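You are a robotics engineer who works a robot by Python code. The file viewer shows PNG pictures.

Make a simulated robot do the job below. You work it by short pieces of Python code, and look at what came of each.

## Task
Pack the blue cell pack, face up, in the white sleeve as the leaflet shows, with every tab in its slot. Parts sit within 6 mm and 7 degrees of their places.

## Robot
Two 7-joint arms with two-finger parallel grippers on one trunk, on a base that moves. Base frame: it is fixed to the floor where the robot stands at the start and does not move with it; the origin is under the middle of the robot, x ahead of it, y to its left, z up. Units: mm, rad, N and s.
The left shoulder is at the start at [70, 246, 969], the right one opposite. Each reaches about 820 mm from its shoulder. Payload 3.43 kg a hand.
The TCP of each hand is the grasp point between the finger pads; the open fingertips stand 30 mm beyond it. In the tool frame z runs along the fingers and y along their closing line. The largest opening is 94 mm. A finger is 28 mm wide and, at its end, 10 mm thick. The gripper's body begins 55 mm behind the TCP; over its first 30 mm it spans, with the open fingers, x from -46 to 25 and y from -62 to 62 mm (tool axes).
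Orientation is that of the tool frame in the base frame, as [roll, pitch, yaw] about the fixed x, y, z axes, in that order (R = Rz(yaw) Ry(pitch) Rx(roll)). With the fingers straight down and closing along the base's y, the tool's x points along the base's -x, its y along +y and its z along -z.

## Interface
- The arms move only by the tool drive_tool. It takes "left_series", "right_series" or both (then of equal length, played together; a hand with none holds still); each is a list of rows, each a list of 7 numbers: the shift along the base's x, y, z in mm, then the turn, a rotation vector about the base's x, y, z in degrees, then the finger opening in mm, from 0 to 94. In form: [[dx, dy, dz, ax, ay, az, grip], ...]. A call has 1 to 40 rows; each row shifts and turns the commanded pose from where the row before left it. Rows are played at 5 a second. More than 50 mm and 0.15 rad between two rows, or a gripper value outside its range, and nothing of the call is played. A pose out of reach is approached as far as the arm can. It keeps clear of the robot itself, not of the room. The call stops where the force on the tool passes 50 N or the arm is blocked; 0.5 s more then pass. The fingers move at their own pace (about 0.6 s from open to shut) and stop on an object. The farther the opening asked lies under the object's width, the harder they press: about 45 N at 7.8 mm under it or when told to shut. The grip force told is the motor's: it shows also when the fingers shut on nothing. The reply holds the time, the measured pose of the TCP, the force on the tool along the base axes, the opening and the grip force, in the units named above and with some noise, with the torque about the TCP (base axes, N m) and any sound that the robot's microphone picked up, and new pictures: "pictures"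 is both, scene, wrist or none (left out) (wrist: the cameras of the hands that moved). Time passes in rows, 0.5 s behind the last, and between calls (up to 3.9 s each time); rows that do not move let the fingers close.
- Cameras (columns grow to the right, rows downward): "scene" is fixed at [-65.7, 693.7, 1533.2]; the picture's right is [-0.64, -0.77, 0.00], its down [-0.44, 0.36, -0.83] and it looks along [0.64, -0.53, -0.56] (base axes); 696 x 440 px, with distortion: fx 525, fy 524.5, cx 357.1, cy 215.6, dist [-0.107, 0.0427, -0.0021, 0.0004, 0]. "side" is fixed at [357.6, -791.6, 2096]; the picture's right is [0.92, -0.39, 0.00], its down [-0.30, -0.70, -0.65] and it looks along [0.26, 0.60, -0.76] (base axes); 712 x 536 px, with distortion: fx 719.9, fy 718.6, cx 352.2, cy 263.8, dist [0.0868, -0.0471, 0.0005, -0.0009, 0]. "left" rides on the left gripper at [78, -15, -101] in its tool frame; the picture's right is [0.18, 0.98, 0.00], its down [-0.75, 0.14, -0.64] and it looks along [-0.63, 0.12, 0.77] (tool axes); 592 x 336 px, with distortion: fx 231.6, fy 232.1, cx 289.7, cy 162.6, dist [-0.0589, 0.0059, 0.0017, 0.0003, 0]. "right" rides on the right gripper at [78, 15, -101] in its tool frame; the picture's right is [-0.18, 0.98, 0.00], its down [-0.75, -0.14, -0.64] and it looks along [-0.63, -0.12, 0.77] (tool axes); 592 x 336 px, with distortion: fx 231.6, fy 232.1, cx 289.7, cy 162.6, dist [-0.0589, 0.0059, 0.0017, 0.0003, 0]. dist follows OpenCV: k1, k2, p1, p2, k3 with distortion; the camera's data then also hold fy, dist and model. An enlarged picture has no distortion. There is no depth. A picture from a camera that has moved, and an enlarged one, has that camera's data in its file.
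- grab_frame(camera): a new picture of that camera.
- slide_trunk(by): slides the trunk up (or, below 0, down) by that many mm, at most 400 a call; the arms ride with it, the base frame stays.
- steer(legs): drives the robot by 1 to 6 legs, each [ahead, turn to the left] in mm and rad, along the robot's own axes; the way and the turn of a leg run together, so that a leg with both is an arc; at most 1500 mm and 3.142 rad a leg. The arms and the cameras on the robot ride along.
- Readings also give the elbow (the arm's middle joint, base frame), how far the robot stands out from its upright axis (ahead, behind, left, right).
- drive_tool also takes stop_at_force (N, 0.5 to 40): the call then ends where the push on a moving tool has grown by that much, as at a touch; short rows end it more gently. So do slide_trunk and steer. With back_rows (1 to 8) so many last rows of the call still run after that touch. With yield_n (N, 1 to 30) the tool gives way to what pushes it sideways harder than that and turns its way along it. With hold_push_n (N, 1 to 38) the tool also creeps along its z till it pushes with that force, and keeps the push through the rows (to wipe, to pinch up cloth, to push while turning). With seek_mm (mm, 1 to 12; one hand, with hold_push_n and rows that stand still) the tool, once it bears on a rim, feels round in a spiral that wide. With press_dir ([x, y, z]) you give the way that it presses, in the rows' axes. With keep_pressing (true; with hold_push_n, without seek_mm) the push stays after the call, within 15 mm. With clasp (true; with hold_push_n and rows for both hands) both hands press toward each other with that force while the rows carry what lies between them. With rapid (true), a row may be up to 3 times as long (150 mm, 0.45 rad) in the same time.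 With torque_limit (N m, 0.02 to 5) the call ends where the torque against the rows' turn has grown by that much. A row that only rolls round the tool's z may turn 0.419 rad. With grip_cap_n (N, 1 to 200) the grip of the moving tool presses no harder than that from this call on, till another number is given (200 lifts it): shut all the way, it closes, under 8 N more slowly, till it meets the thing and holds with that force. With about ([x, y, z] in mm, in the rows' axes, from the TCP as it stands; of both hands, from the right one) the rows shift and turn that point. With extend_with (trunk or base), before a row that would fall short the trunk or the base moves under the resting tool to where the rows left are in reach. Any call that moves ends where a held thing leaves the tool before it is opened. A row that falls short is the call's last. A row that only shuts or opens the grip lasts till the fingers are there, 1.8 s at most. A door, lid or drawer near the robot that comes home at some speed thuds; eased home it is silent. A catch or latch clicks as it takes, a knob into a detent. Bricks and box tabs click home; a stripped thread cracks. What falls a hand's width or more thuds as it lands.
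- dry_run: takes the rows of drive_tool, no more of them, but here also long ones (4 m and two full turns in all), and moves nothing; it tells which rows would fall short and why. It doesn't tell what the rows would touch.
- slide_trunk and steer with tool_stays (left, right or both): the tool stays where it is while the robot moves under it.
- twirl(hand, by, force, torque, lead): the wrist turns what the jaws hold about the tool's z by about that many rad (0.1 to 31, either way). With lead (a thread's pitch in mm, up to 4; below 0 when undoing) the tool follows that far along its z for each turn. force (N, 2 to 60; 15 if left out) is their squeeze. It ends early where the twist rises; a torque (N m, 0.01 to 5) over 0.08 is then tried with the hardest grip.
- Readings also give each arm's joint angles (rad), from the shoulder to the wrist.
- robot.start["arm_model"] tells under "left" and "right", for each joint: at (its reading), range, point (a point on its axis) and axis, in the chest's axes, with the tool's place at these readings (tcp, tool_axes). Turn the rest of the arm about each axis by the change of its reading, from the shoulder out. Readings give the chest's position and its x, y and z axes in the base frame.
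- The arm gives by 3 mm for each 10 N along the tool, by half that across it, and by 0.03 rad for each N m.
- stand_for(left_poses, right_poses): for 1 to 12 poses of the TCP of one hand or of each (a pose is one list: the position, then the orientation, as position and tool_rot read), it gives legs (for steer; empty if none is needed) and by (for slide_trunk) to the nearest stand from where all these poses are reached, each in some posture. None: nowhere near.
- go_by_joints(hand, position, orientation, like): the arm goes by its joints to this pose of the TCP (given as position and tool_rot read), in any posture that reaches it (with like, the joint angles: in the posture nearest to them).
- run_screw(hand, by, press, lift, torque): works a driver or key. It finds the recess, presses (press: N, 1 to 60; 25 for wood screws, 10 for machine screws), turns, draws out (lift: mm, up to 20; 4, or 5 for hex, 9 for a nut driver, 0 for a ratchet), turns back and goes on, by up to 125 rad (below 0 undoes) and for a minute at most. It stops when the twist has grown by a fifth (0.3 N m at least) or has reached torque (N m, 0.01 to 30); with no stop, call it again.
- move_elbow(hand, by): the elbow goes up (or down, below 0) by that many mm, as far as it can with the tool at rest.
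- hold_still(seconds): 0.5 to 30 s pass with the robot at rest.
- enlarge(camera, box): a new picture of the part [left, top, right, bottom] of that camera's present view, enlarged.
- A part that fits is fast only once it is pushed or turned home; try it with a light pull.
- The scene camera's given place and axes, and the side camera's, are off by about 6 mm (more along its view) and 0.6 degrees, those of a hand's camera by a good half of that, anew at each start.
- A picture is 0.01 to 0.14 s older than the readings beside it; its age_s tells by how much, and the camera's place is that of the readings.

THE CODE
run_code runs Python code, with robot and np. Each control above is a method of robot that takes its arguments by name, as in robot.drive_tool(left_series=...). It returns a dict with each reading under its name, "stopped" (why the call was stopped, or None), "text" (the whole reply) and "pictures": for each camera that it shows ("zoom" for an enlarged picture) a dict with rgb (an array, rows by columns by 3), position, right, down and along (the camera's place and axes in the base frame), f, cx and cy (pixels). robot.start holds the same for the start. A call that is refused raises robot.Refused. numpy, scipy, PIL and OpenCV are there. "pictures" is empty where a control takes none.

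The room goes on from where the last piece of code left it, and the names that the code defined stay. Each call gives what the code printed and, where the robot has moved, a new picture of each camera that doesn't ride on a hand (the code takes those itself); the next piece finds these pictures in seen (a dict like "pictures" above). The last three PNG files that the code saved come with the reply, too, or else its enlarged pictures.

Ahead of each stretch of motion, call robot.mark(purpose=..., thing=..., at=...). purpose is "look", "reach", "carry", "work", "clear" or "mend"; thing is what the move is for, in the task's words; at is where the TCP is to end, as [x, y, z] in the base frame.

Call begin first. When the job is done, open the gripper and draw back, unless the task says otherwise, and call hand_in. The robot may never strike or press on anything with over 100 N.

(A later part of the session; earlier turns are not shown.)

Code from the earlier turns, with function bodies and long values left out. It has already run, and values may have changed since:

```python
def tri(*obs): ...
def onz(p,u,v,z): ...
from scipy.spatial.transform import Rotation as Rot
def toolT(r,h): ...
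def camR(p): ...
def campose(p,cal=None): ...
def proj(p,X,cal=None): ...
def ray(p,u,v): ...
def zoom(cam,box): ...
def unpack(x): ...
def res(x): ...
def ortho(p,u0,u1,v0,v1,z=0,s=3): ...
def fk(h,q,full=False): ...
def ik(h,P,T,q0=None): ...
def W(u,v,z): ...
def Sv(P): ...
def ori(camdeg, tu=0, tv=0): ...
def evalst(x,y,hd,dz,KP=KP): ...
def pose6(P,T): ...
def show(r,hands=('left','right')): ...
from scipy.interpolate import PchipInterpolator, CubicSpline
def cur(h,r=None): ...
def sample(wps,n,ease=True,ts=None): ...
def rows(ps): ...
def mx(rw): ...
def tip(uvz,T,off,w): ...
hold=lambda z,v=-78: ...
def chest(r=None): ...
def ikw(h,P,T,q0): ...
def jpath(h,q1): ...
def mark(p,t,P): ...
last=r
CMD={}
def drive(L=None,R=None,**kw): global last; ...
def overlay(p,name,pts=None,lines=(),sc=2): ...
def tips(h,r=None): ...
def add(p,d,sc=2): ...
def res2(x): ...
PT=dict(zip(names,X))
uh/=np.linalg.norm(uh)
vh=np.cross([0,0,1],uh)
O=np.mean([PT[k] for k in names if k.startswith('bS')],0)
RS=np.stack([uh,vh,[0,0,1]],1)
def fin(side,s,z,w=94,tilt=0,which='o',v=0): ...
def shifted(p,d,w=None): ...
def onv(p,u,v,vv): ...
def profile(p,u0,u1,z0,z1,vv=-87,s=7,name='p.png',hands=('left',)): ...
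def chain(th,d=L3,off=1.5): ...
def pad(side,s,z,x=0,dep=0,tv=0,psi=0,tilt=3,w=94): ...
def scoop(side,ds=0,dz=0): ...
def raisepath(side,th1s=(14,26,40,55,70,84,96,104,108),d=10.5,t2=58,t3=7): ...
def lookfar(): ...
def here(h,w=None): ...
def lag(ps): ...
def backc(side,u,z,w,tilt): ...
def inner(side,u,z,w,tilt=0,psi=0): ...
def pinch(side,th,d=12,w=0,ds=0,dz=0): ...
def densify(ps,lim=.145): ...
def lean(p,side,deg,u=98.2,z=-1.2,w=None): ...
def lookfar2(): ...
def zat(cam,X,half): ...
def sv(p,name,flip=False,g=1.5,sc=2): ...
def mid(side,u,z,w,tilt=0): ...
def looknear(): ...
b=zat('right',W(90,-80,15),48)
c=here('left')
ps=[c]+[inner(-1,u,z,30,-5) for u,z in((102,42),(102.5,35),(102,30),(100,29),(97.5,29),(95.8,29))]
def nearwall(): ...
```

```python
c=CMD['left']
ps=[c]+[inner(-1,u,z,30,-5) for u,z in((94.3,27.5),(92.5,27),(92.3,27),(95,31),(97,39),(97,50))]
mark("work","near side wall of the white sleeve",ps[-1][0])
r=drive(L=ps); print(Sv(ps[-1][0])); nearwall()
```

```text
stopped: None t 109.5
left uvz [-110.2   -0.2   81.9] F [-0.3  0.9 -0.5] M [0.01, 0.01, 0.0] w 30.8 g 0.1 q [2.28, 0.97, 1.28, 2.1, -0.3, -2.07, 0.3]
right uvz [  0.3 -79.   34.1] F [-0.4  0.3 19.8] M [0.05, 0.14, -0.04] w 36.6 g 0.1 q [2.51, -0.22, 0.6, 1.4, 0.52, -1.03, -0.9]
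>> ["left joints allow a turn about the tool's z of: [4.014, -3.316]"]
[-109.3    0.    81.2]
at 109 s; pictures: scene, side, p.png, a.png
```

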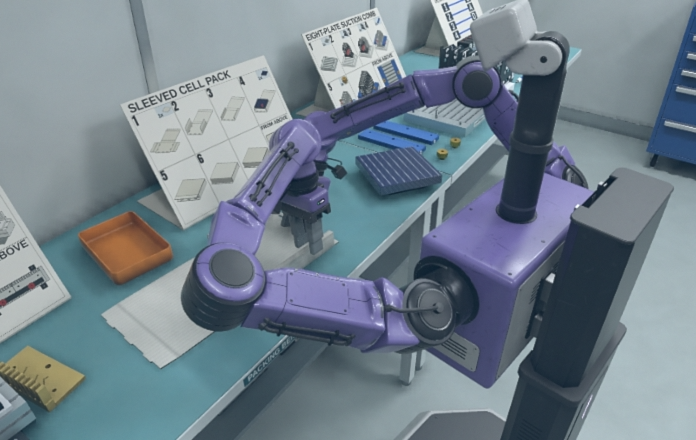

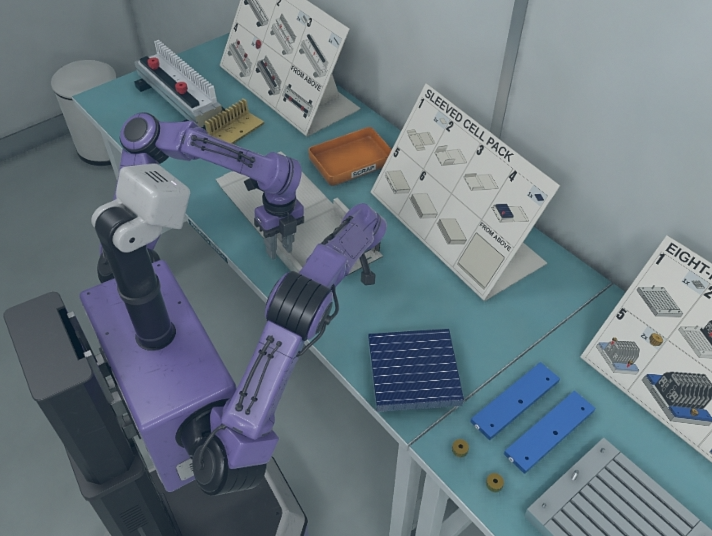

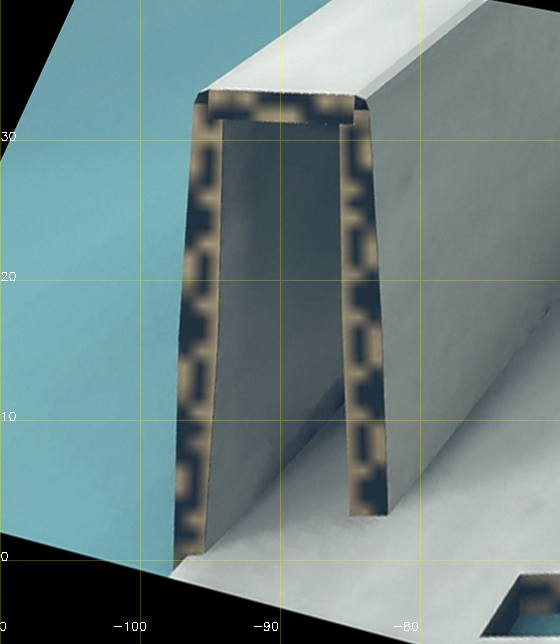

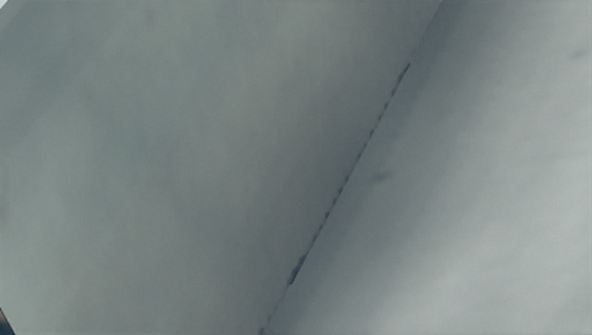

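```python
PC=np.mean([Sv(PT[k]) for k in('P1','P2','P3','P4')],0); ax=Sv(PT['P3'])+Sv(PT['P4'])-Sv(PT['P1'])-Sv(PT['P2']); PA=np.degrees(np.arctan2(ax[1],ax[0])); print(PC,PA,np.linalg.norm(ax)/2)
sd=zoom('side',[340,300,620,510]); 
def clasp(h,C,ang,gap,zt,w):
    a=np.radians(ang if h=='right' else ang+180); d=np.array([np.cos(a),np.sin(a),0])
    T=ori(np.degrees(a),1.2*d[0],1.2*d[1])
    return tip(np.array([C[0],C[1],zt])+d*(82.9+gap),T,(-13.7,0,30),w)
cl,cr=here('left'),here('right')
tl,tr=clasp('left',PC,PA,6,22.5,76),clasp('right',PC,PA,6,22.5,50)
ts=[0,.14,.5,.84,1]
pL=sample([cl,shifted(cl,(-2,-15,22),35),(W(-125,-190,112),ori(120),56),shifted(tl,(-4,3,42)),tl],24,ts=ts)
pR=sample([cr,shifted(cr,(0,-22,52),38),(W(25,-270,118),ori(-62,0,-10),44),shifted(tr,(4,-3,42)),tr],24,ts=ts)
print(mx(rows(pL)),mx(rows(pR)))
carry=lambda h,w:[clasp(h,C,a,0,z,w) for C,a,z in((PC,PA,22.5),(PC,PA,60),((-22,-200),-60,65),((0,0),-90,55),((0,0),-90,3))]
print(robot.dry_run(left_series=rows(pL+carry('left',76)),right_series=rows(pR+carry('right',50)))['text'])
overlay(sd,'a.png',[tr[0]+tr[1]@[sx*14,sy*35,30] for sx in(1,-1) for sy in(1,-1)]+[tl[0]+tl[1]@[sx*14,sy*48,30] for sx in(1,-1) for sy in(1,-1)],sc=1)
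```

```text
[ -43.1 -399.3   41.1] -29.710450570918375 165.69204558769422
(np.float64(34.7), np.float64(0.119)) (np.float64(41.5), np.float64(0.13))
every row is in reach
at 109 s; pictures: scene, side, a.png
```

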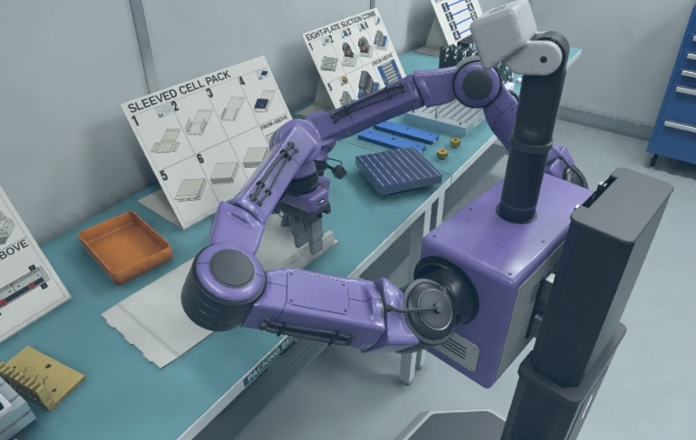

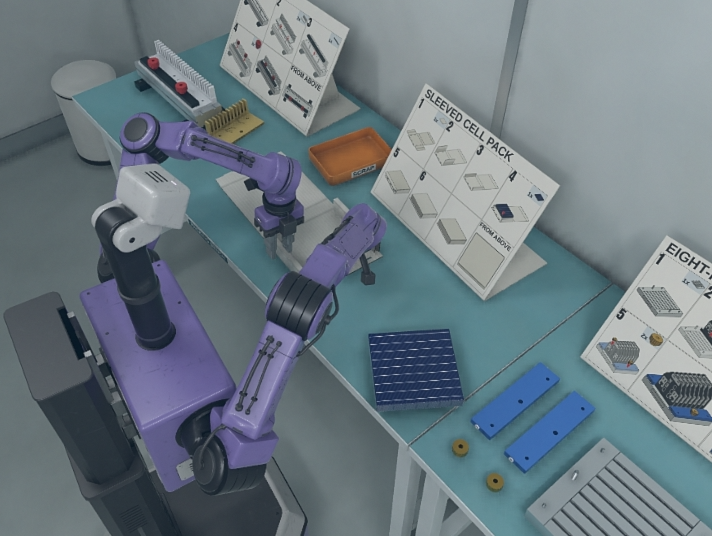

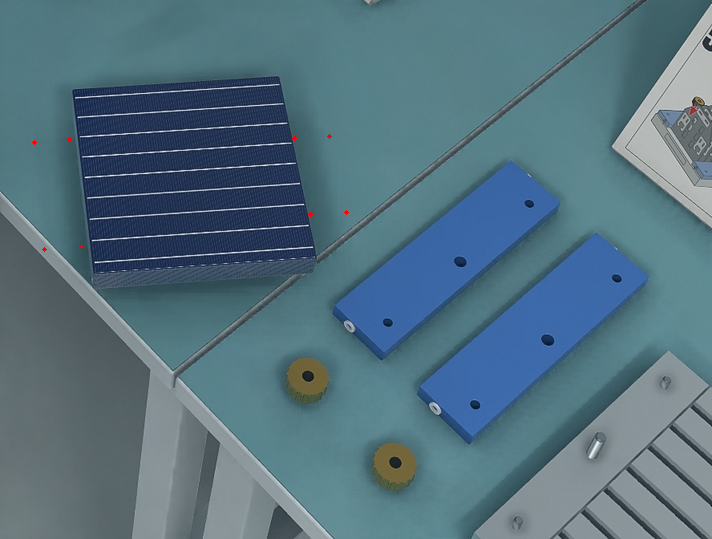

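```python
tl,tr=clasp('left',PC,PA,6,26,76),clasp('right',PC,PA,6,30,50)
pL=sample([cl,shifted(cl,(-2,-15,22),35),(W(-125,-190,112),ori(120),56),shifted(tl,(-4,3,40)),tl],24,ts=ts)
pR=sample([cr,shifted(cr,(0,-18,56),37),(W(25,-270,122),ori(-62,0,-10),44),shifted(tr,(4,-3,42)),tr],24,ts=ts)
pR[1]=shifted(pR[0],(0,0,5)); pR[2]=shifted(pR[0],(0,-1,13))
mark("reach","blue cell pack",tr[0])
r=drive(pL,pR); print(Sv(tl[0]),Sv(tr[0]))
PP=[PT[k] for k in('P1','P2','P3','P4')]; PP+= [p-[0,0,22.4] for p in PP]
a=zoom('left',[0,0,592,336]); b=zoom('right',[0,0,592,336]); overlay(a,'a.png',PP+tips('right'));overlay(b,'b.png',PP+tips('left'))
sd=zoom('side',[205,140,415,310]); overlay(sd,'c.png',[PT[k] for k in('bBNF','bBFF','LF','LN')],sc=1.5)
```

```text
stopped: None t 115.5
left uvz [-132.5 -347.6   56.7] F [-0.4  0.3 -0.2] M [0.01, 0.01, -0.02] w 75.5 g 0.1 q [2.4, -0.24, 1.18, 1.36, -0.19, -1.54, 1.29]
right uvz [  47.5 -449.9   48.8] F [0.3 0.3 0.2] M [0.0, 0.02, -0.03] w 49.9 g 0.0 q [2.52, 0.38, 0.38, 1.44, -0.11, -1.49, -1.94]
>> ["left joints allow a turn about the tool's z of: [5.236, -0.175]", "right joints allow a turn about the tool's z of: [3.142, -2.269]"]
[-132.7 -348.1   55.7] [  46.6 -450.5   59.7]
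at 116 s; pictures: scene, side, a.png, b.png, c.png
```

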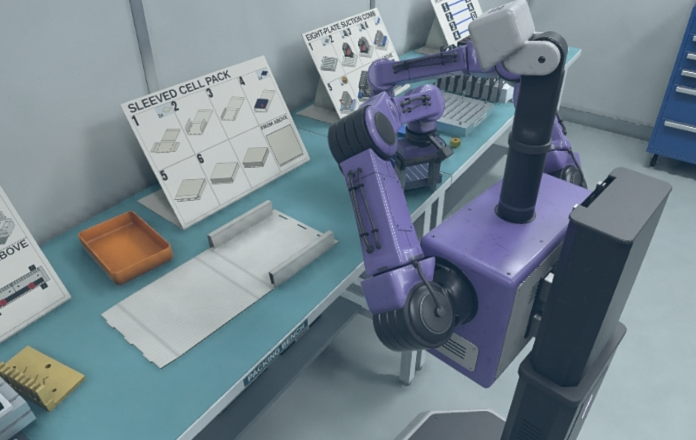

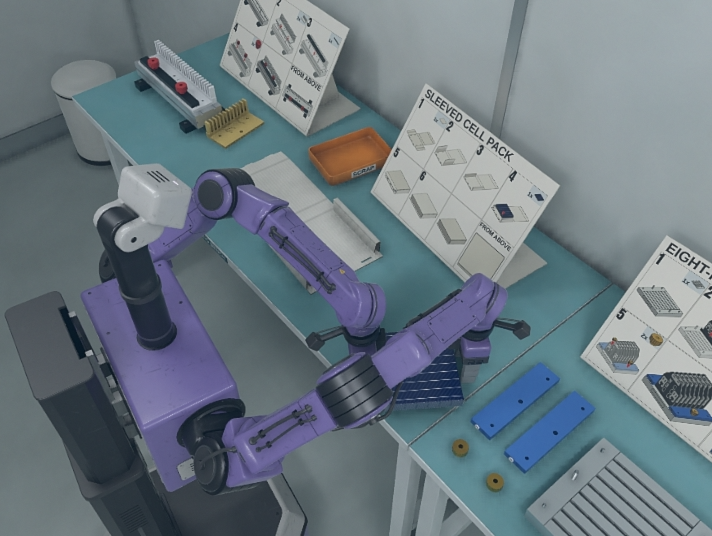

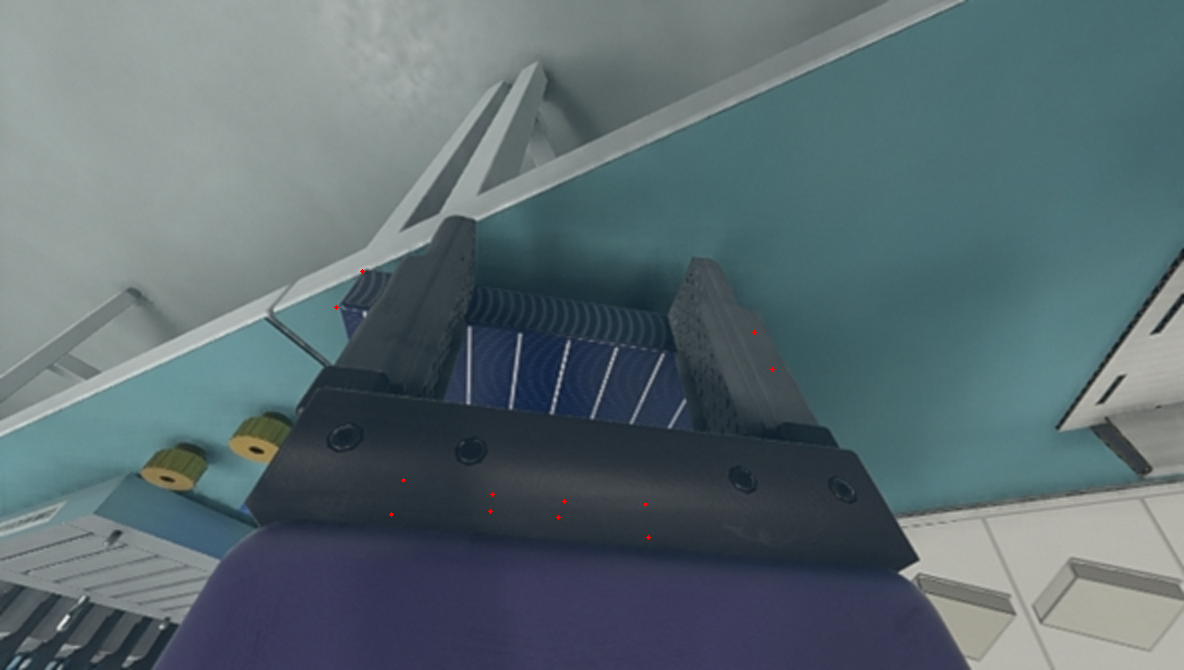

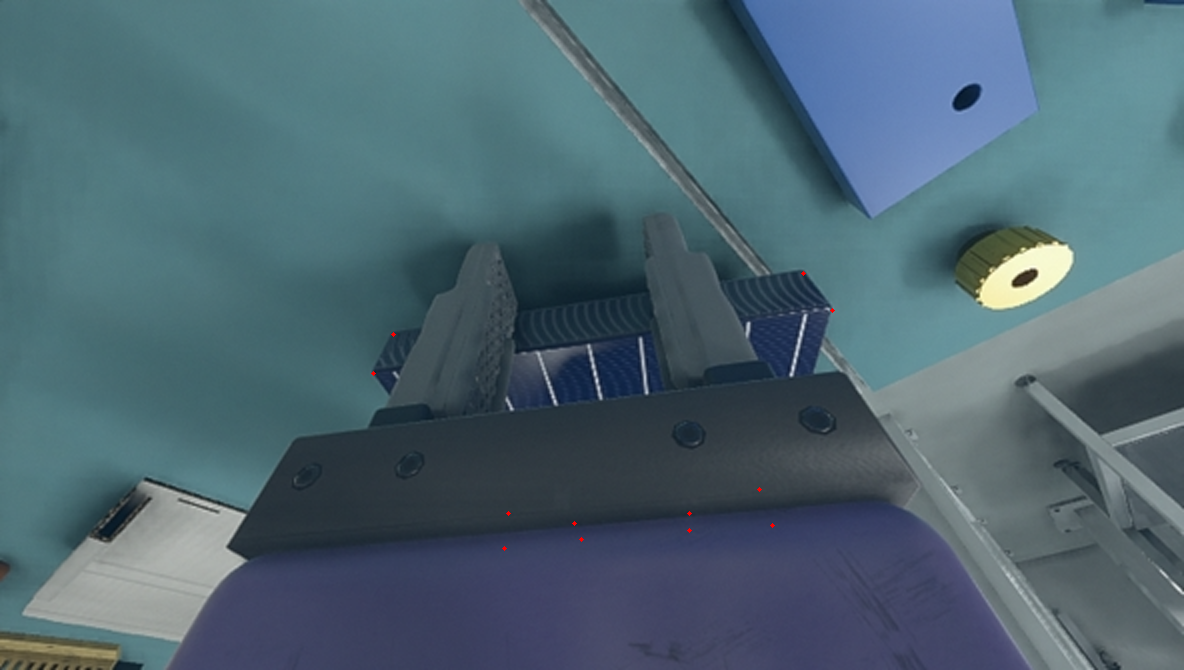

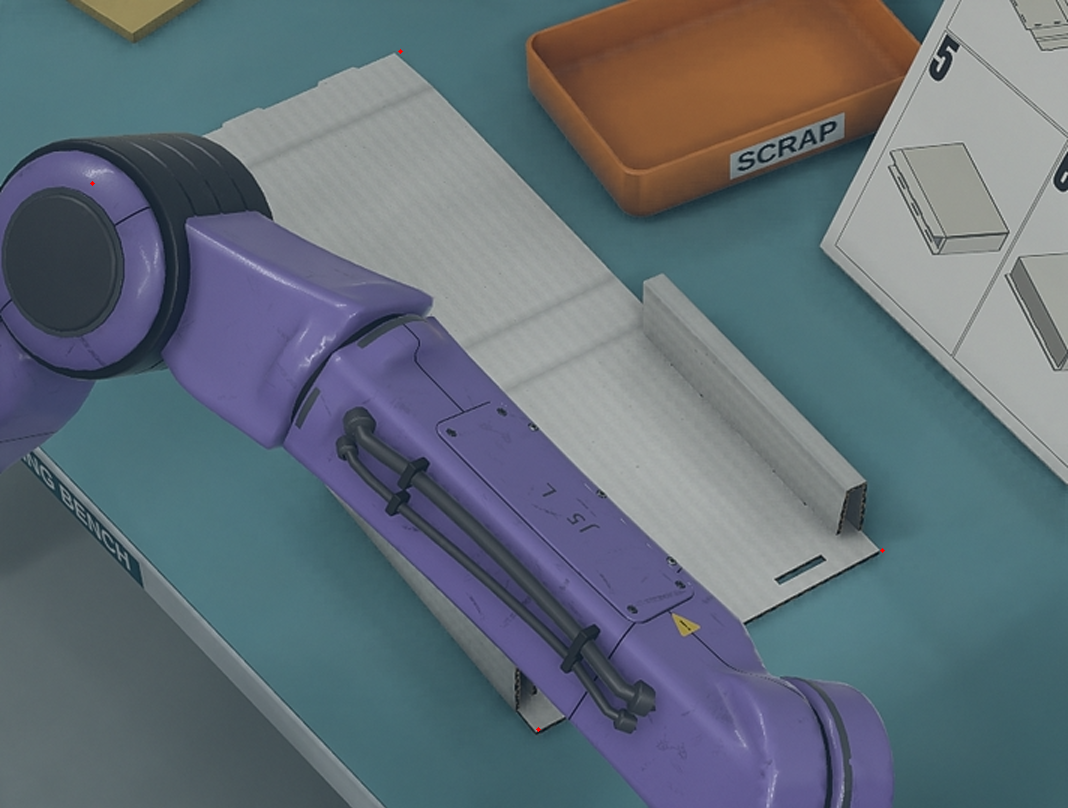

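```python
s1=zoom('scene',[190,190,350,295]); overlay(s1,'a.png',[PT[k] for k in('bBNF','bBFF')],sc=1.6)
s2=zoom("scene",[95,295,195,372]); overlay(s2,'b.png',[PT[k] for k in('LF','LN')],sc=1)
cl,cr=here('left'),here('right')
tl,tr=clasp('left',PC,PA,0.5,22,76),clasp('right',PC,PA,0.5,22,50)
mark("reach","blue cell pack",tr[0])
r=drive(sample([cl,tl],3),sample([cr,tr],3))
mid_=lambda: [float(x) for x in (cur('left')[0]-cur('right')[0])/2]
r=robot.drive_tool(left_series=[[0,0,0,0,0,0,76]]*3,right_series=[[0,0,0,0,0,0,50]]*3,clasp=True,hold_push_n=22,about=mid_()); last={**last,**r}; show(r); print(r['text'].split('\n')[-3:])
b=zoom('right',[150,80,450,250]); overlay(b,'c.png',PP,sc=1.5)
```

```text
stopped: None t 116.8
left uvz [-128.4 -350.9   52.3] F [-0.2  0.5 -0.2] M [0.02, 0.05, 0.05] w 75.5 g 0.1 q [2.37, -0.26, 1.18, 1.32, -0.18, -1.55, 1.28]
right uvz [  41.3 -449.2   53.3] F [ 3.2 -2.6 -0.9] M [-0.08, -0.1, -0.08] w 49.9 g 0.1 q [2.54, 0.39, 0.38, 1.46, -0.11, -1.49, -1.93]
>> ["left joints allow a turn about the tool's z of: [5.236, 0.0]", "right joints allow a turn about the tool's z of: [3.316, -2.269]"]
stopped: None t 117.7
left uvz [-127.6 -352.1   51.3] F [-18.   12.   -0.3] M [0.15, 0.25, 0.23] w 75.5 g 0.2 q [2.37, -0.27, 1.17, 1.31, -0.17, -1.56, 1.28]
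right uvz [  40.4 -450.1   53.1] F [ 19.7 -10.9  -1.7] M [-0.2, -0.41, -0.05] w 49.9 g 0.2 q [2.56, 0.39, 0.38, 1.48, -0.13, -1.47, -1.93]
['stands out: [645.0, 272.0, 313.0, 418.0]', 'chest position: [281.7, 18.2, 968.9]', 'chest axes: [[0.9907, 0.1357, -0.0003], [-0.1357, 0.9907, 0.0], [0.0003, 0.0001, 1.0]]']
at 118 s; pictures: scene, side, a.png, b.png, c.png
```

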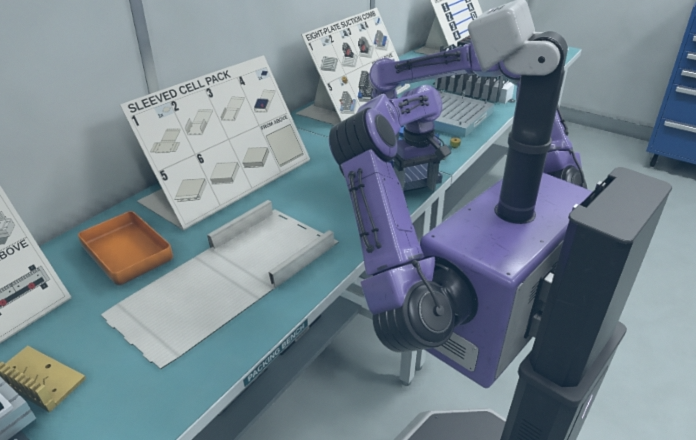

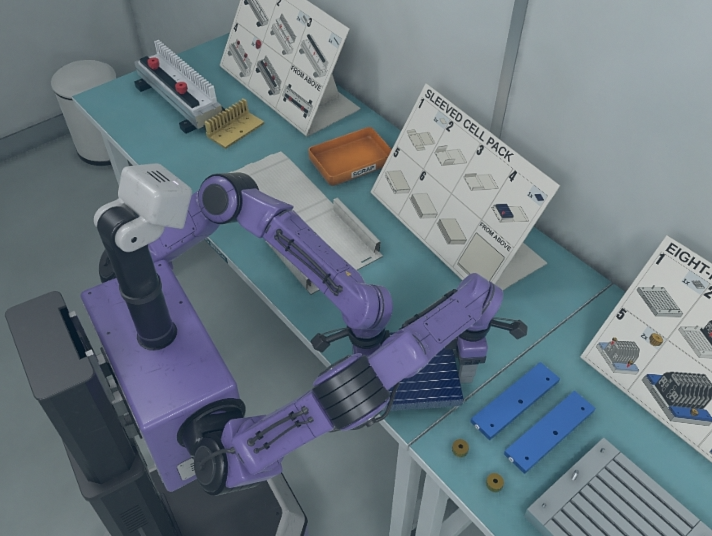

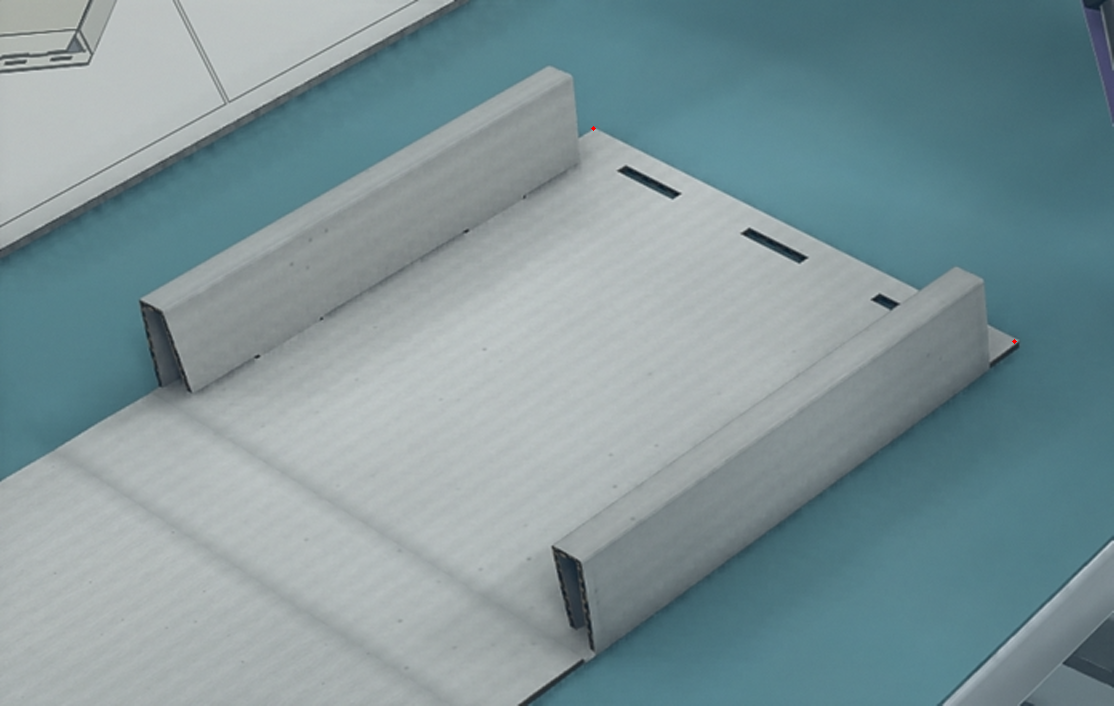

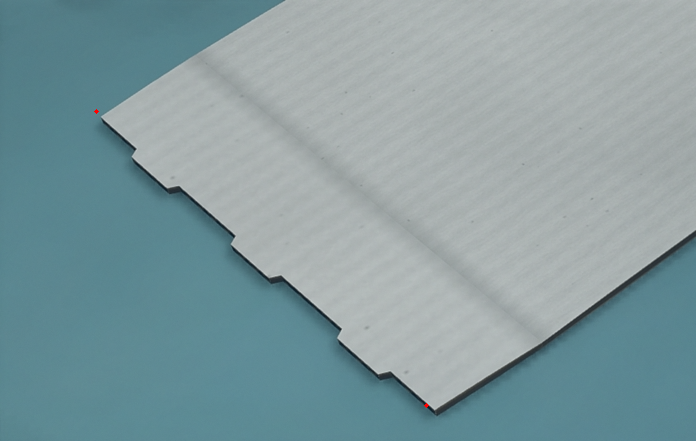

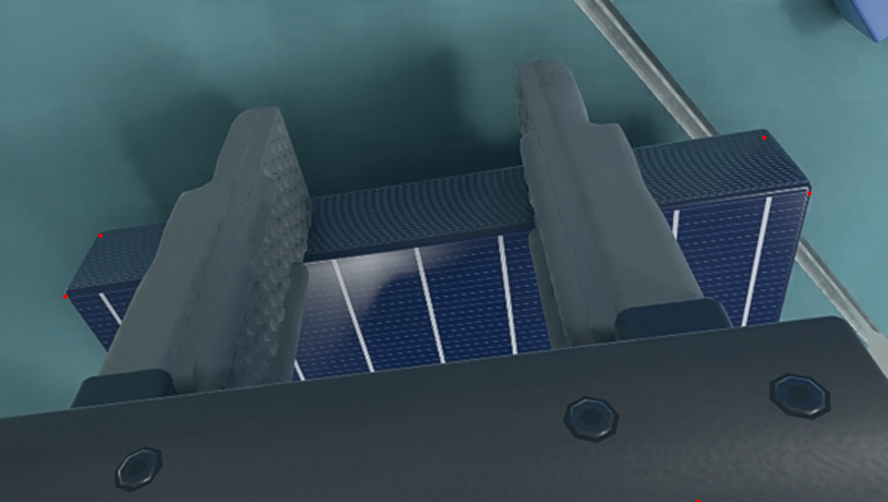

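```python
lf,ln=Sv(onz(s2,101,117,O[2])),Sv(onz(s2,436,410,O[2])); ff,nf=Sv(onz(s1,594/1.6,128.5/1.6,O[2])),Sv(onz(s1,1018.5/1.6,341.5/1.6,O[2])); print(lf,ln,ff,nf)
def carryrows(ds,yaws,wl=76,wr=50):
    L=[[*map(float,RS@np.array(d,float)),0,0,float(y),wl] for d,y in zip(ds,yaws)]
    return L,[l[:6]+[wr] for l in L]
def carry(ds,yaws,C,F=22,**kw):
    global last
    L,R=carryrows(ds,yaws); ab=[float(x) for x in W(*C)-cur('right')[0]]
    r=robot.drive_tool(left_series=L,right_series=R,clasp=True,hold_push_n=F,about=ab,**kw); last={**last,**r}; show(r)
    print([l for l in r['text'].split('\n') if not l.startswith(('left','right','time_s','trunk','robot x','stands','chest'))]); return r
C=np.array([PC[0],PC[1],30.])
inL=cur('left')[1].T@(W(*C)-cur('left')[0]); inR=cur('right')[1].T@(W(*C)-cur('right')[0])
mark("carry","blue cell pack",cur('right')[0]+[0,0,14])
r=carry([(0,0,2),(0,0,5),(0,0,7)],[0,0,0],C)
b=zoom('right',[150,80,450,250]); overlay(b,'c.png',[p+[0,0,14] for p in PP],sc=1.5)
```

```text
[ 91.1 346.7   0. ] [-100.3  345.5    0. ] [  97.9 -103.1    0. ] [ -99.9 -104.     0. ]
stopped: None t 118.7
left uvz [-128.1 -353.2   61.7] F [-18.5  11.4  -4.6] M [0.13, 0.23, 0.21] w 75.5 g 0.4 q [2.38, -0.27, 1.18, 1.29, -0.14, -1.6, 1.29]
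right uvz [  42.1 -450.5   64. ] F [ 17.1 -10.4  -6.8] M [-0.27, -0.46, -0.09] w 49.9 g 0.1 q [2.57, 0.38, 0.38, 1.47, -0.11, -1.5, -1.92]
[]
at 119 s; pictures: scene, side, c.png
```

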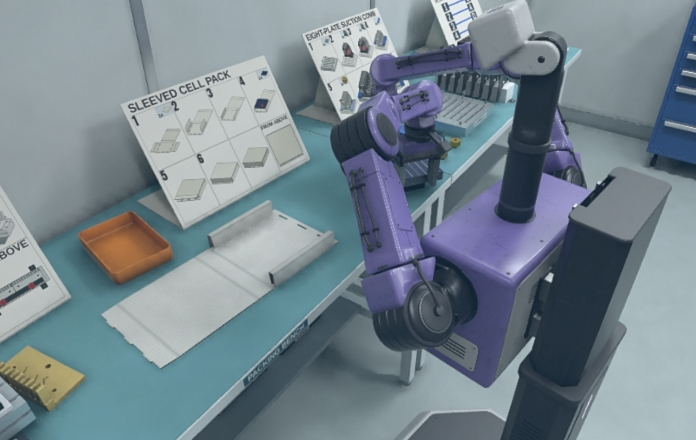

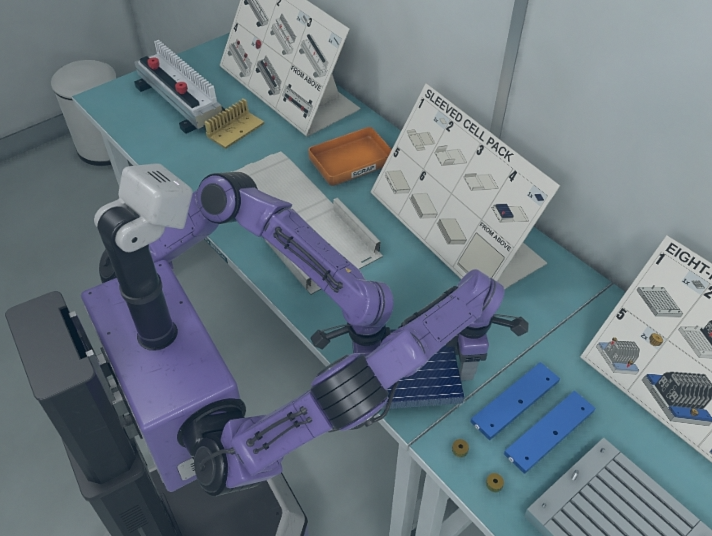

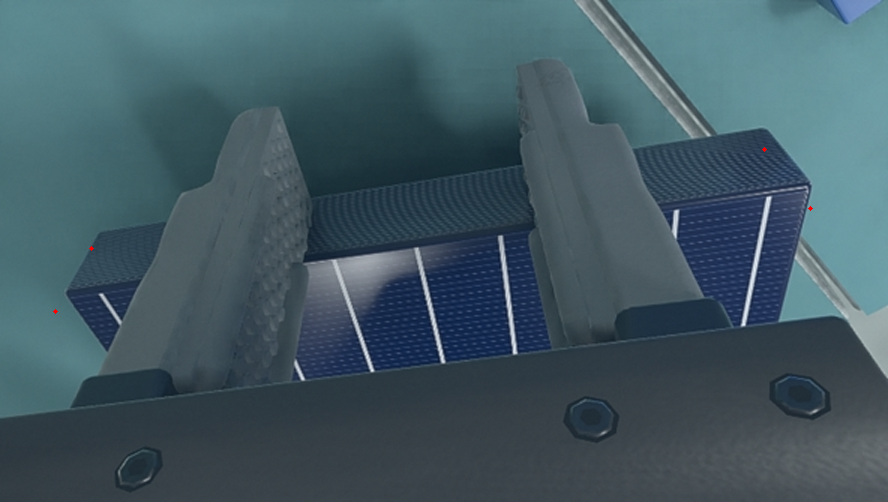

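```python
def setframe(du,dv,dyaw):
    global O,RS,uh,vh
    O=W(du,dv,0); RS=Rot.from_euler('z',dyaw,degrees=True).as_matrix()@RS; uh,vh=RS[:,0],RS[:,1]
setframe(-1.9,-.15,.36); PA-=.36
def packC():
    a=Sv(cur('left')[0]+cur('left')[1]@inL); b=Sv(cur('right')[0]+cur('right')[1]@inR); return (a+b)/2,a,b
C=packC()[0]; print(packC())
n=30; t=np.arange(n+1)/n; e=0.5-0.5*np.cos(np.pi*t)
goal=np.array([0.3,0,53.5])
xy=C[:2]+np.outer(e,goal[:2]-C[:2]); z=PchipInterpolator([0,.3,.7,1],[C[2],63,63,goal[2]])(t); yw=e*(-90-PA)
ds=np.diff(np.c_[xy,z],axis=0); L,R=carryrows(ds,np.diff(yw))
try: print(robot.dry_run(left_series=L,right_series=R,about=[float(x) for x in W(*C)-cur('right')[0]])['text'])
except Exception as ex: print(ex)
mark("carry","blue cell pack",W(0,-97,76))
r=carry(ds,np.diff(yw),C,F=28); print(packC())
a=zoom('left',[110,70,470,275]); b=zoom('right',[110,70,470,275]); sv(a,'a.png',g=1.2); sv(b,'b.png',g=1.2)
s1=zoom('scene',[190,170,350,295]); sv(s1,'c.png',g=1,sc=1.5)
```

```text
(array([ -43.1, -399.7,   40.7]), array([ -44.3, -400.2,   40.2]), array([ -41.9, -399.2,   41.1]))
every row is in reach
stopped: stopped in row 24 (right hand): the arm was blocked (upper arm on the robot's body); the commanded pose is now the measured one t 124.7
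left uvz [-16.2 -28.6  87.2] F [ 0.3  0.1 -0.3] M [-0.02, -0.01, 0.04] w 75.5 g 0.0 q [2.37, 0.71, 1.07, 1.79, -0.41, -1.82, 0.18]
right uvz [  -9.2 -123.8   91.7] F [0.7 0.8 0.4] M [-0.06, 0.01, 0.02] w 49.9 g 0.2 q [2.64, -0.31, 0.59, 1.26, 0.42, -1.53, -0.73]
['the right upper arm leant on something, up to 79 N', 'hardest press of base, trunk or arm so far: 77 N', 'stops so far: 1', "stopped in row 24 (right hand): the arm was blocked (upper arm on the robot's body); the commanded pose is now the measured one"]
(array([-11.1, -75.4,  69.8]), array([   3.1, -124. ,   68.4]), array([-25.2, -26.9,  71.3]))
at 125 s; hardest press of base, trunk or arm so far: 77 N; pictures: scene, side, a.png, b.png, c.png
```

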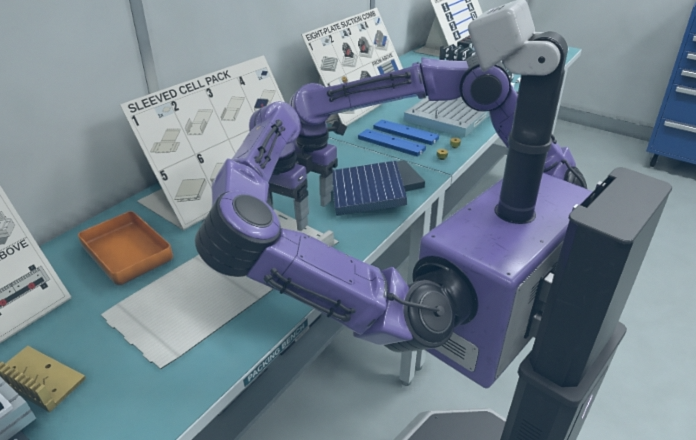

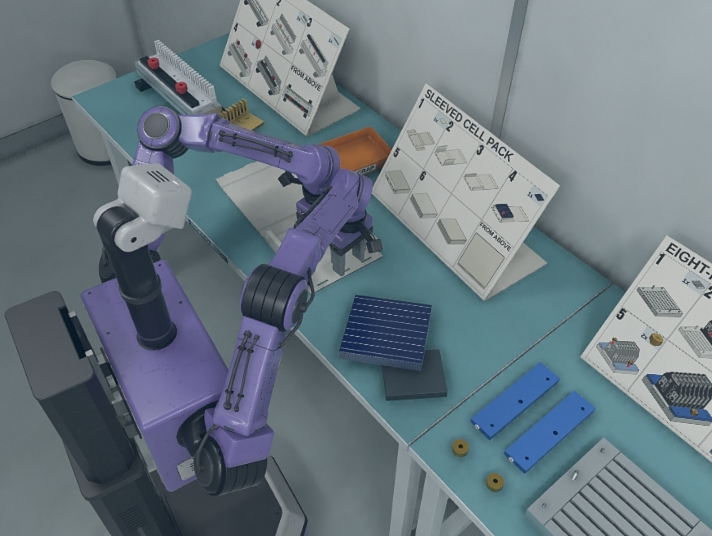

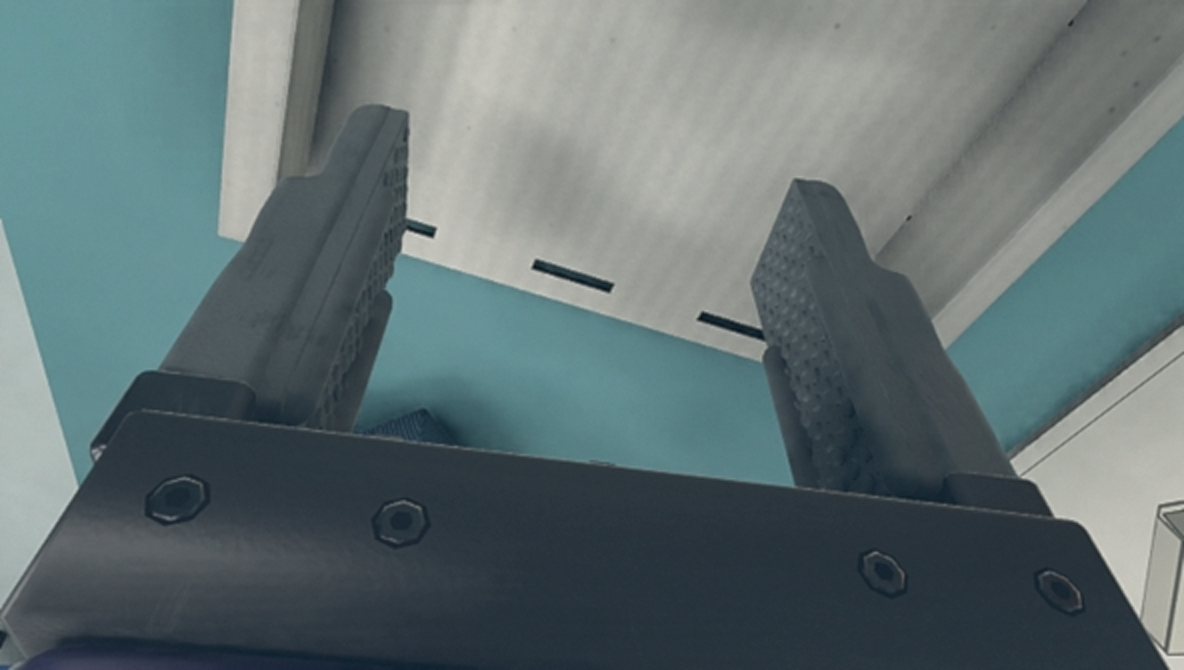

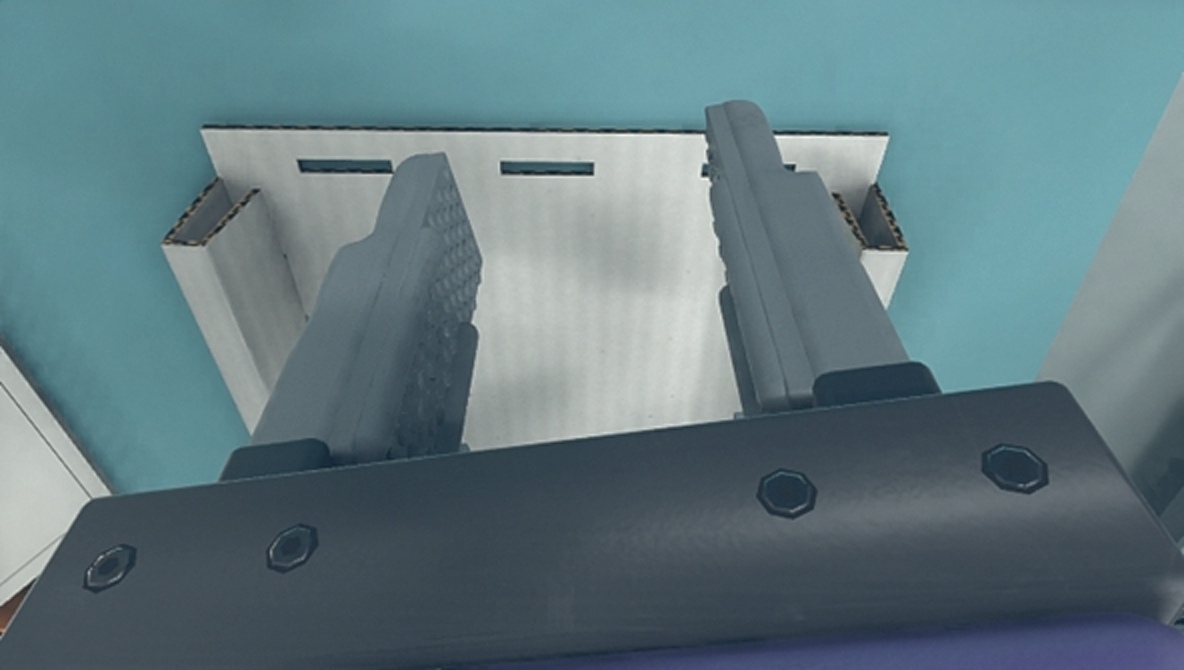

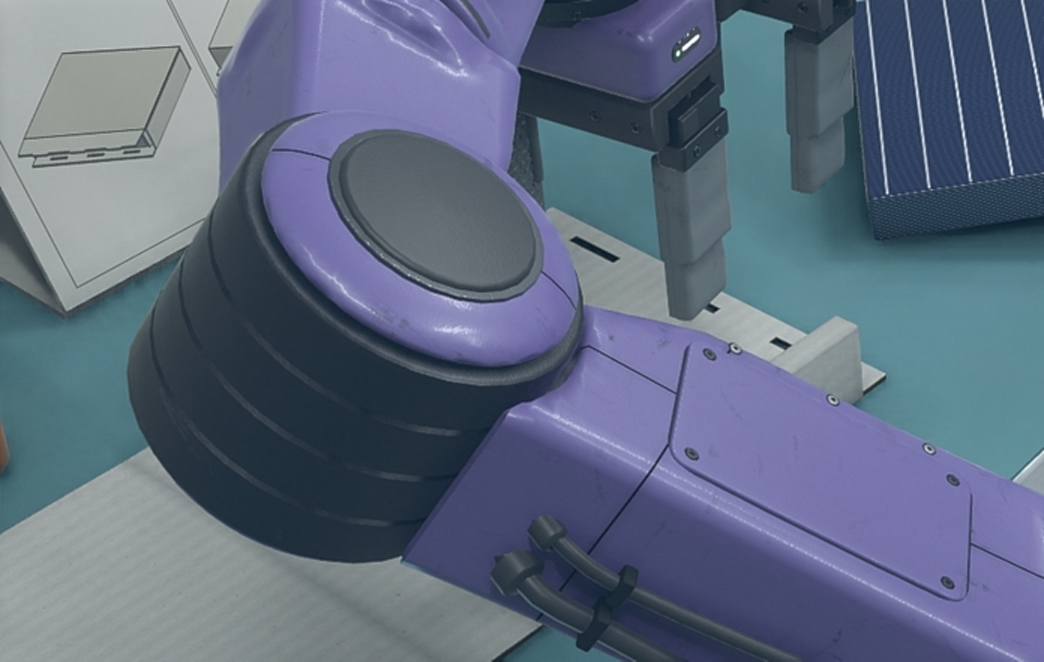

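```python
k1=zoom('scene',[320,148,435,222]); k2=zoom('side',[325,285,460,408])
sv(k1,'a.png',g=1.3,sc=1.5); sv(k2,'b.png',g=1.4,sc=1.5)
k3=zoom('side',[100,300,380,520]); sv(k3,'c.png',g=1.2,sc=1)
```

```text
at 125 s; hardest press of base, trunk or arm so far: 77 N; pictures: a.png, b.png, c.png
```

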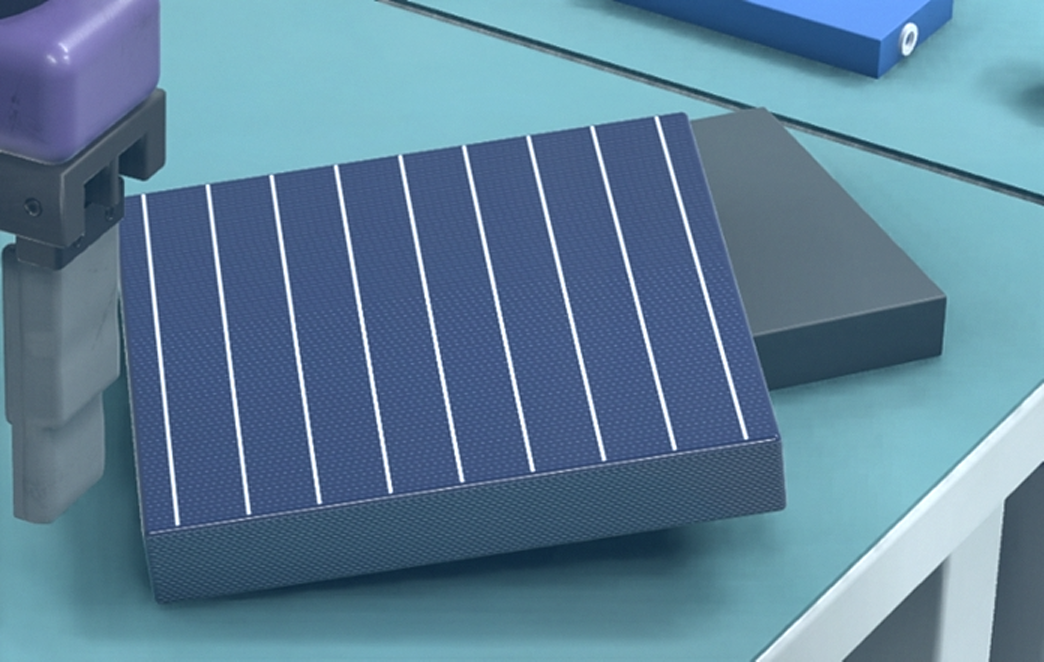

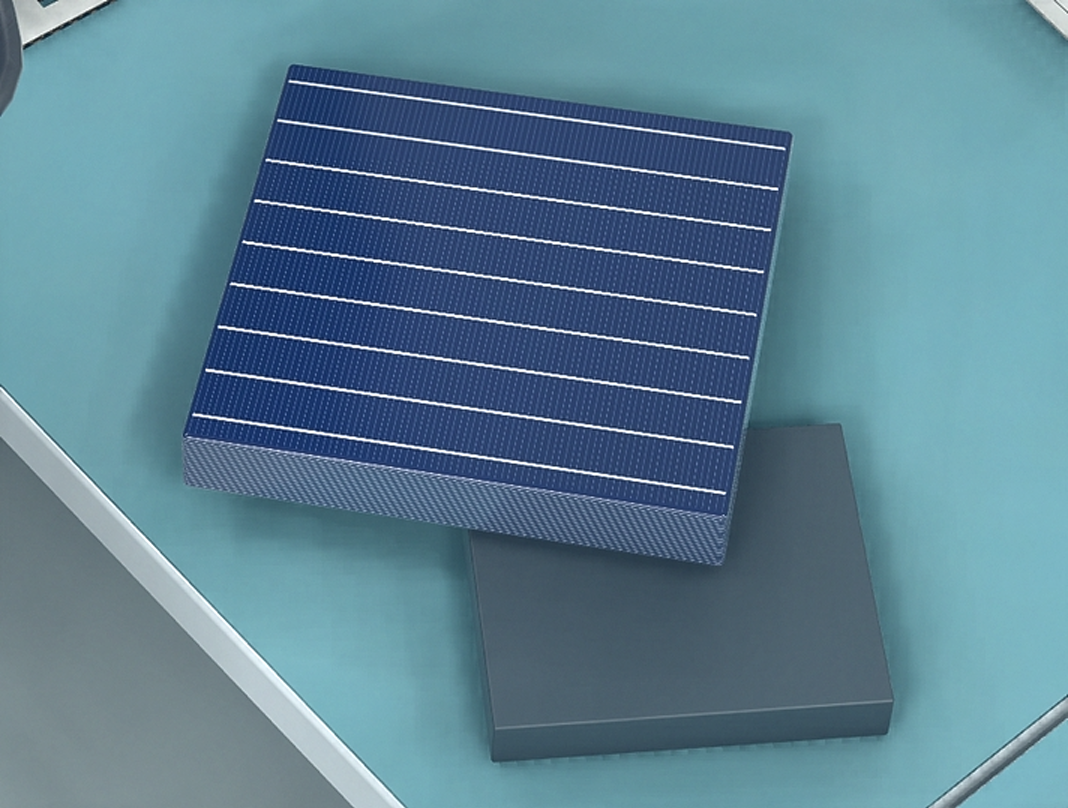

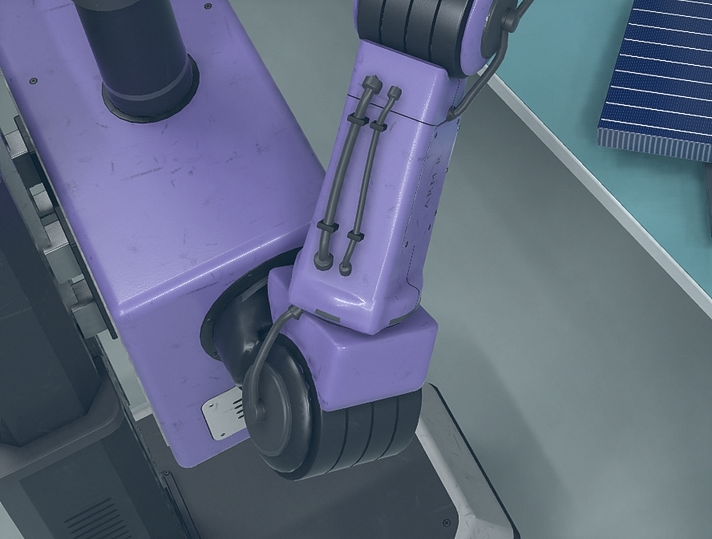

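```python
def t2(p,a,q,b,sc=1.5):
    f=lambda x:(x+.5)/sc-.5
    P,e_=tri((p,f(a[0]),f(a[1])),(q,f(b[0]),f(b[1]))); return Sv(P),e_
K1,K2,K3=[t2(k1,a,k2,b) for a,b in(((147,532),(289,64)),((781,437),(183,436)),((688,111),(729,516)))]
print(K1,K2,K3); K1,K2,K3=K1[0],K2[0],K3[0]
B2,B3=t2(k1,(946,297),k2,(493,728))[0],t2(k1,(765,107),k2,(893,701))[0]; B4=Sv(onz(k2,840/1.5,424/1.5,O[2]+B3[2])); print('block',B2,B3,B4,B2+B4-B3)
ex=(K3-K2)/np.linalg.norm(K3-K2); ey=(K1-K2)/np.linalg.norm(K1-K2); ez=np.cross(ex,ey); U,_,Vt=np.linalg.svd(np.stack([ex,ey,ez],1)); RP=U@Vt
CP=(K1+K3)/2-11.2*RP[:,2]; EU=Rot.from_matrix(RP).as_euler('xyz',degrees=True); print(CP,EU,np.linalg.norm(K3-K2),np.linalg.norm(K1-K2))
def padclasp(h,C,R,gap,zc=-6.5,w=55,tilt=26,cam=1):
    # pack frame: x along stripes (left hand at -x). outer pad's tip edge at height zc on the pack's end face
    sg=-1 if h=='left' else 1
    x=np.array([0,-cam,0.]); z=np.array([0,0,-1.]); T=np.stack([x,np.cross(z,x),z],1)
    T=Rot.from_rotvec([0,np.radians(sg*tilt),0]).as_matrix()@T
    sy=np.sign(T[0,1])*sg
    return tip(C+R@[sg*(82.9+gap),0,zc],RS@R@T,(0,sy*w/2,30),w)
RZ=lambda a,roll=0:Rot.from_euler('xyz',[roll,0,a],degrees=True).as_matrix()
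stations=[('pick',CP,RP),('front',np.array([0,-215,15.]),RZ(-90)),('in',np.array([0,0,12.]),RZ(-90))]
c_,Rc_=chest()
for dh in(0,.12):
  for h,cam,q0 in(('left',1,[2.2,.2,1.3,1.4,-.4,-1.8,2.2]),('right',1,[2.1,.3,1.3,1.4,-.4,-1.8,.7]),('right',-1,[2.1,.3,1.3,1.4,-.4,-1.8,-2.2])):
    q=q0; Rr_=Rot.from_euler('z',dh).as_matrix()@Rc_
    for nm,C_,R_ in stations:
        P,T,_=padclasp(h,C_,R_,0,cam=cam); q,e_,mg=ik(h,Rr_.T@(P-c_),Rr_.T@T,q); print(dh,h,cam,nm,np.round(q,2).tolist(),round(e_,1),round(mg,2))
```

```text
(array([ -28.9, -174.7,   21.5]), [0.1, 0.1]) (array([-147.1, -287.7,   42.2]), [0.1, 0.1]) (array([ -32.2, -407.6,   48.2]), [0.6, 0.6])
block [-120.4 -411.2   17.3] [ -17.6 -471.6   17.4] [  32.1 -386.2   17.4] [ -70.8 -325.9   17.3]
[ -31.3 -292.4   23.8] [ -7.2  -2.1 -46.1] 166.15583308809028 164.79648141891045
0 left 1 pick [2.48, 0.34, 1.04, 2.01, -0.81, -0.81, 2.48] 0.0 0.48
0 left 1 front [2.07, 0.66, 1.26, 1.76, -0.59, -1.31, 1.41] 0.0 0.75
0 left 1 in [2.05, 1.23, 1.3, 1.85, -0.5, -1.7, 1.19] 0.0 0.67
0 right 1 pick [2.19, 0.42, 0.88, 1.23, 0.15, -2.04, 0.43] 0.0 0.78
0 right 1 front [2.33, 0.64, 0.89, 1.71, -0.27, -1.26, 0.95] 0.0 0.64
0 right 1 in [1.98, 0.16, 1.35, 1.39, -0.56, -1.3, 1.41] 0.0 0.56
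0 right -1 pick [1.92, 0.54, 1.35, 1.23, -0.05, -2.28, -2.39] 0.0 0.58
0 right -1 front [1.93, 0.77, 1.41, 1.71, -0.55, -1.53, -1.88] 0.0 0.8
0 right -1 in [1.9, 0.17, 1.44, 1.39, -0.64, -1.37, -1.67] 0.0 0.57
0.12 left 1 pick [2.41, 0.22, 1.12, 1.89, -0.76, -0.83, 2.39] 0.0 0.55
0.12 left 1 front [2.03, 0.47, 1.29, 1.62, -0.54, -1.32, 1.33] 0.0 0.87
0.12 left 1 in [2.05, 1.0, 1.25, 1.72, -0.46, -1.62, 1.09] 0.0 0.79
0.12 right 1 pick [2.23, 0.66, 0.92, 1.41, 0.03, -2.04, 0.54] 0.0 0.74
0.12 right 1 front [2.27, 0.91, 1.02, 1.84, -0.46, -1.38, 1.16] 0.0 0.67
0.12 right 1 in [2.03, 0.34, 1.3, 1.55, -0.6, -1.25, 1.47] 0.0 0.74
0.12 right -1 pick [1.98, 0.76, 1.3, 1.41, -0.07, -2.23, -2.35] 0.0 0.63
0.12 right -1 front [1.97, 0.98, 1.39, 1.84, -0.58, -1.55, -1.81] 0.0 0.67
0.12 right -1 in [1.94, 0.35, 1.4, 1.55, -0.68, -1.33, -1.6] 0.0 0.76
at 125 s; hardest press of base, trunk or arm so far: 77 N; pictures: none, as the robot has not moved
```

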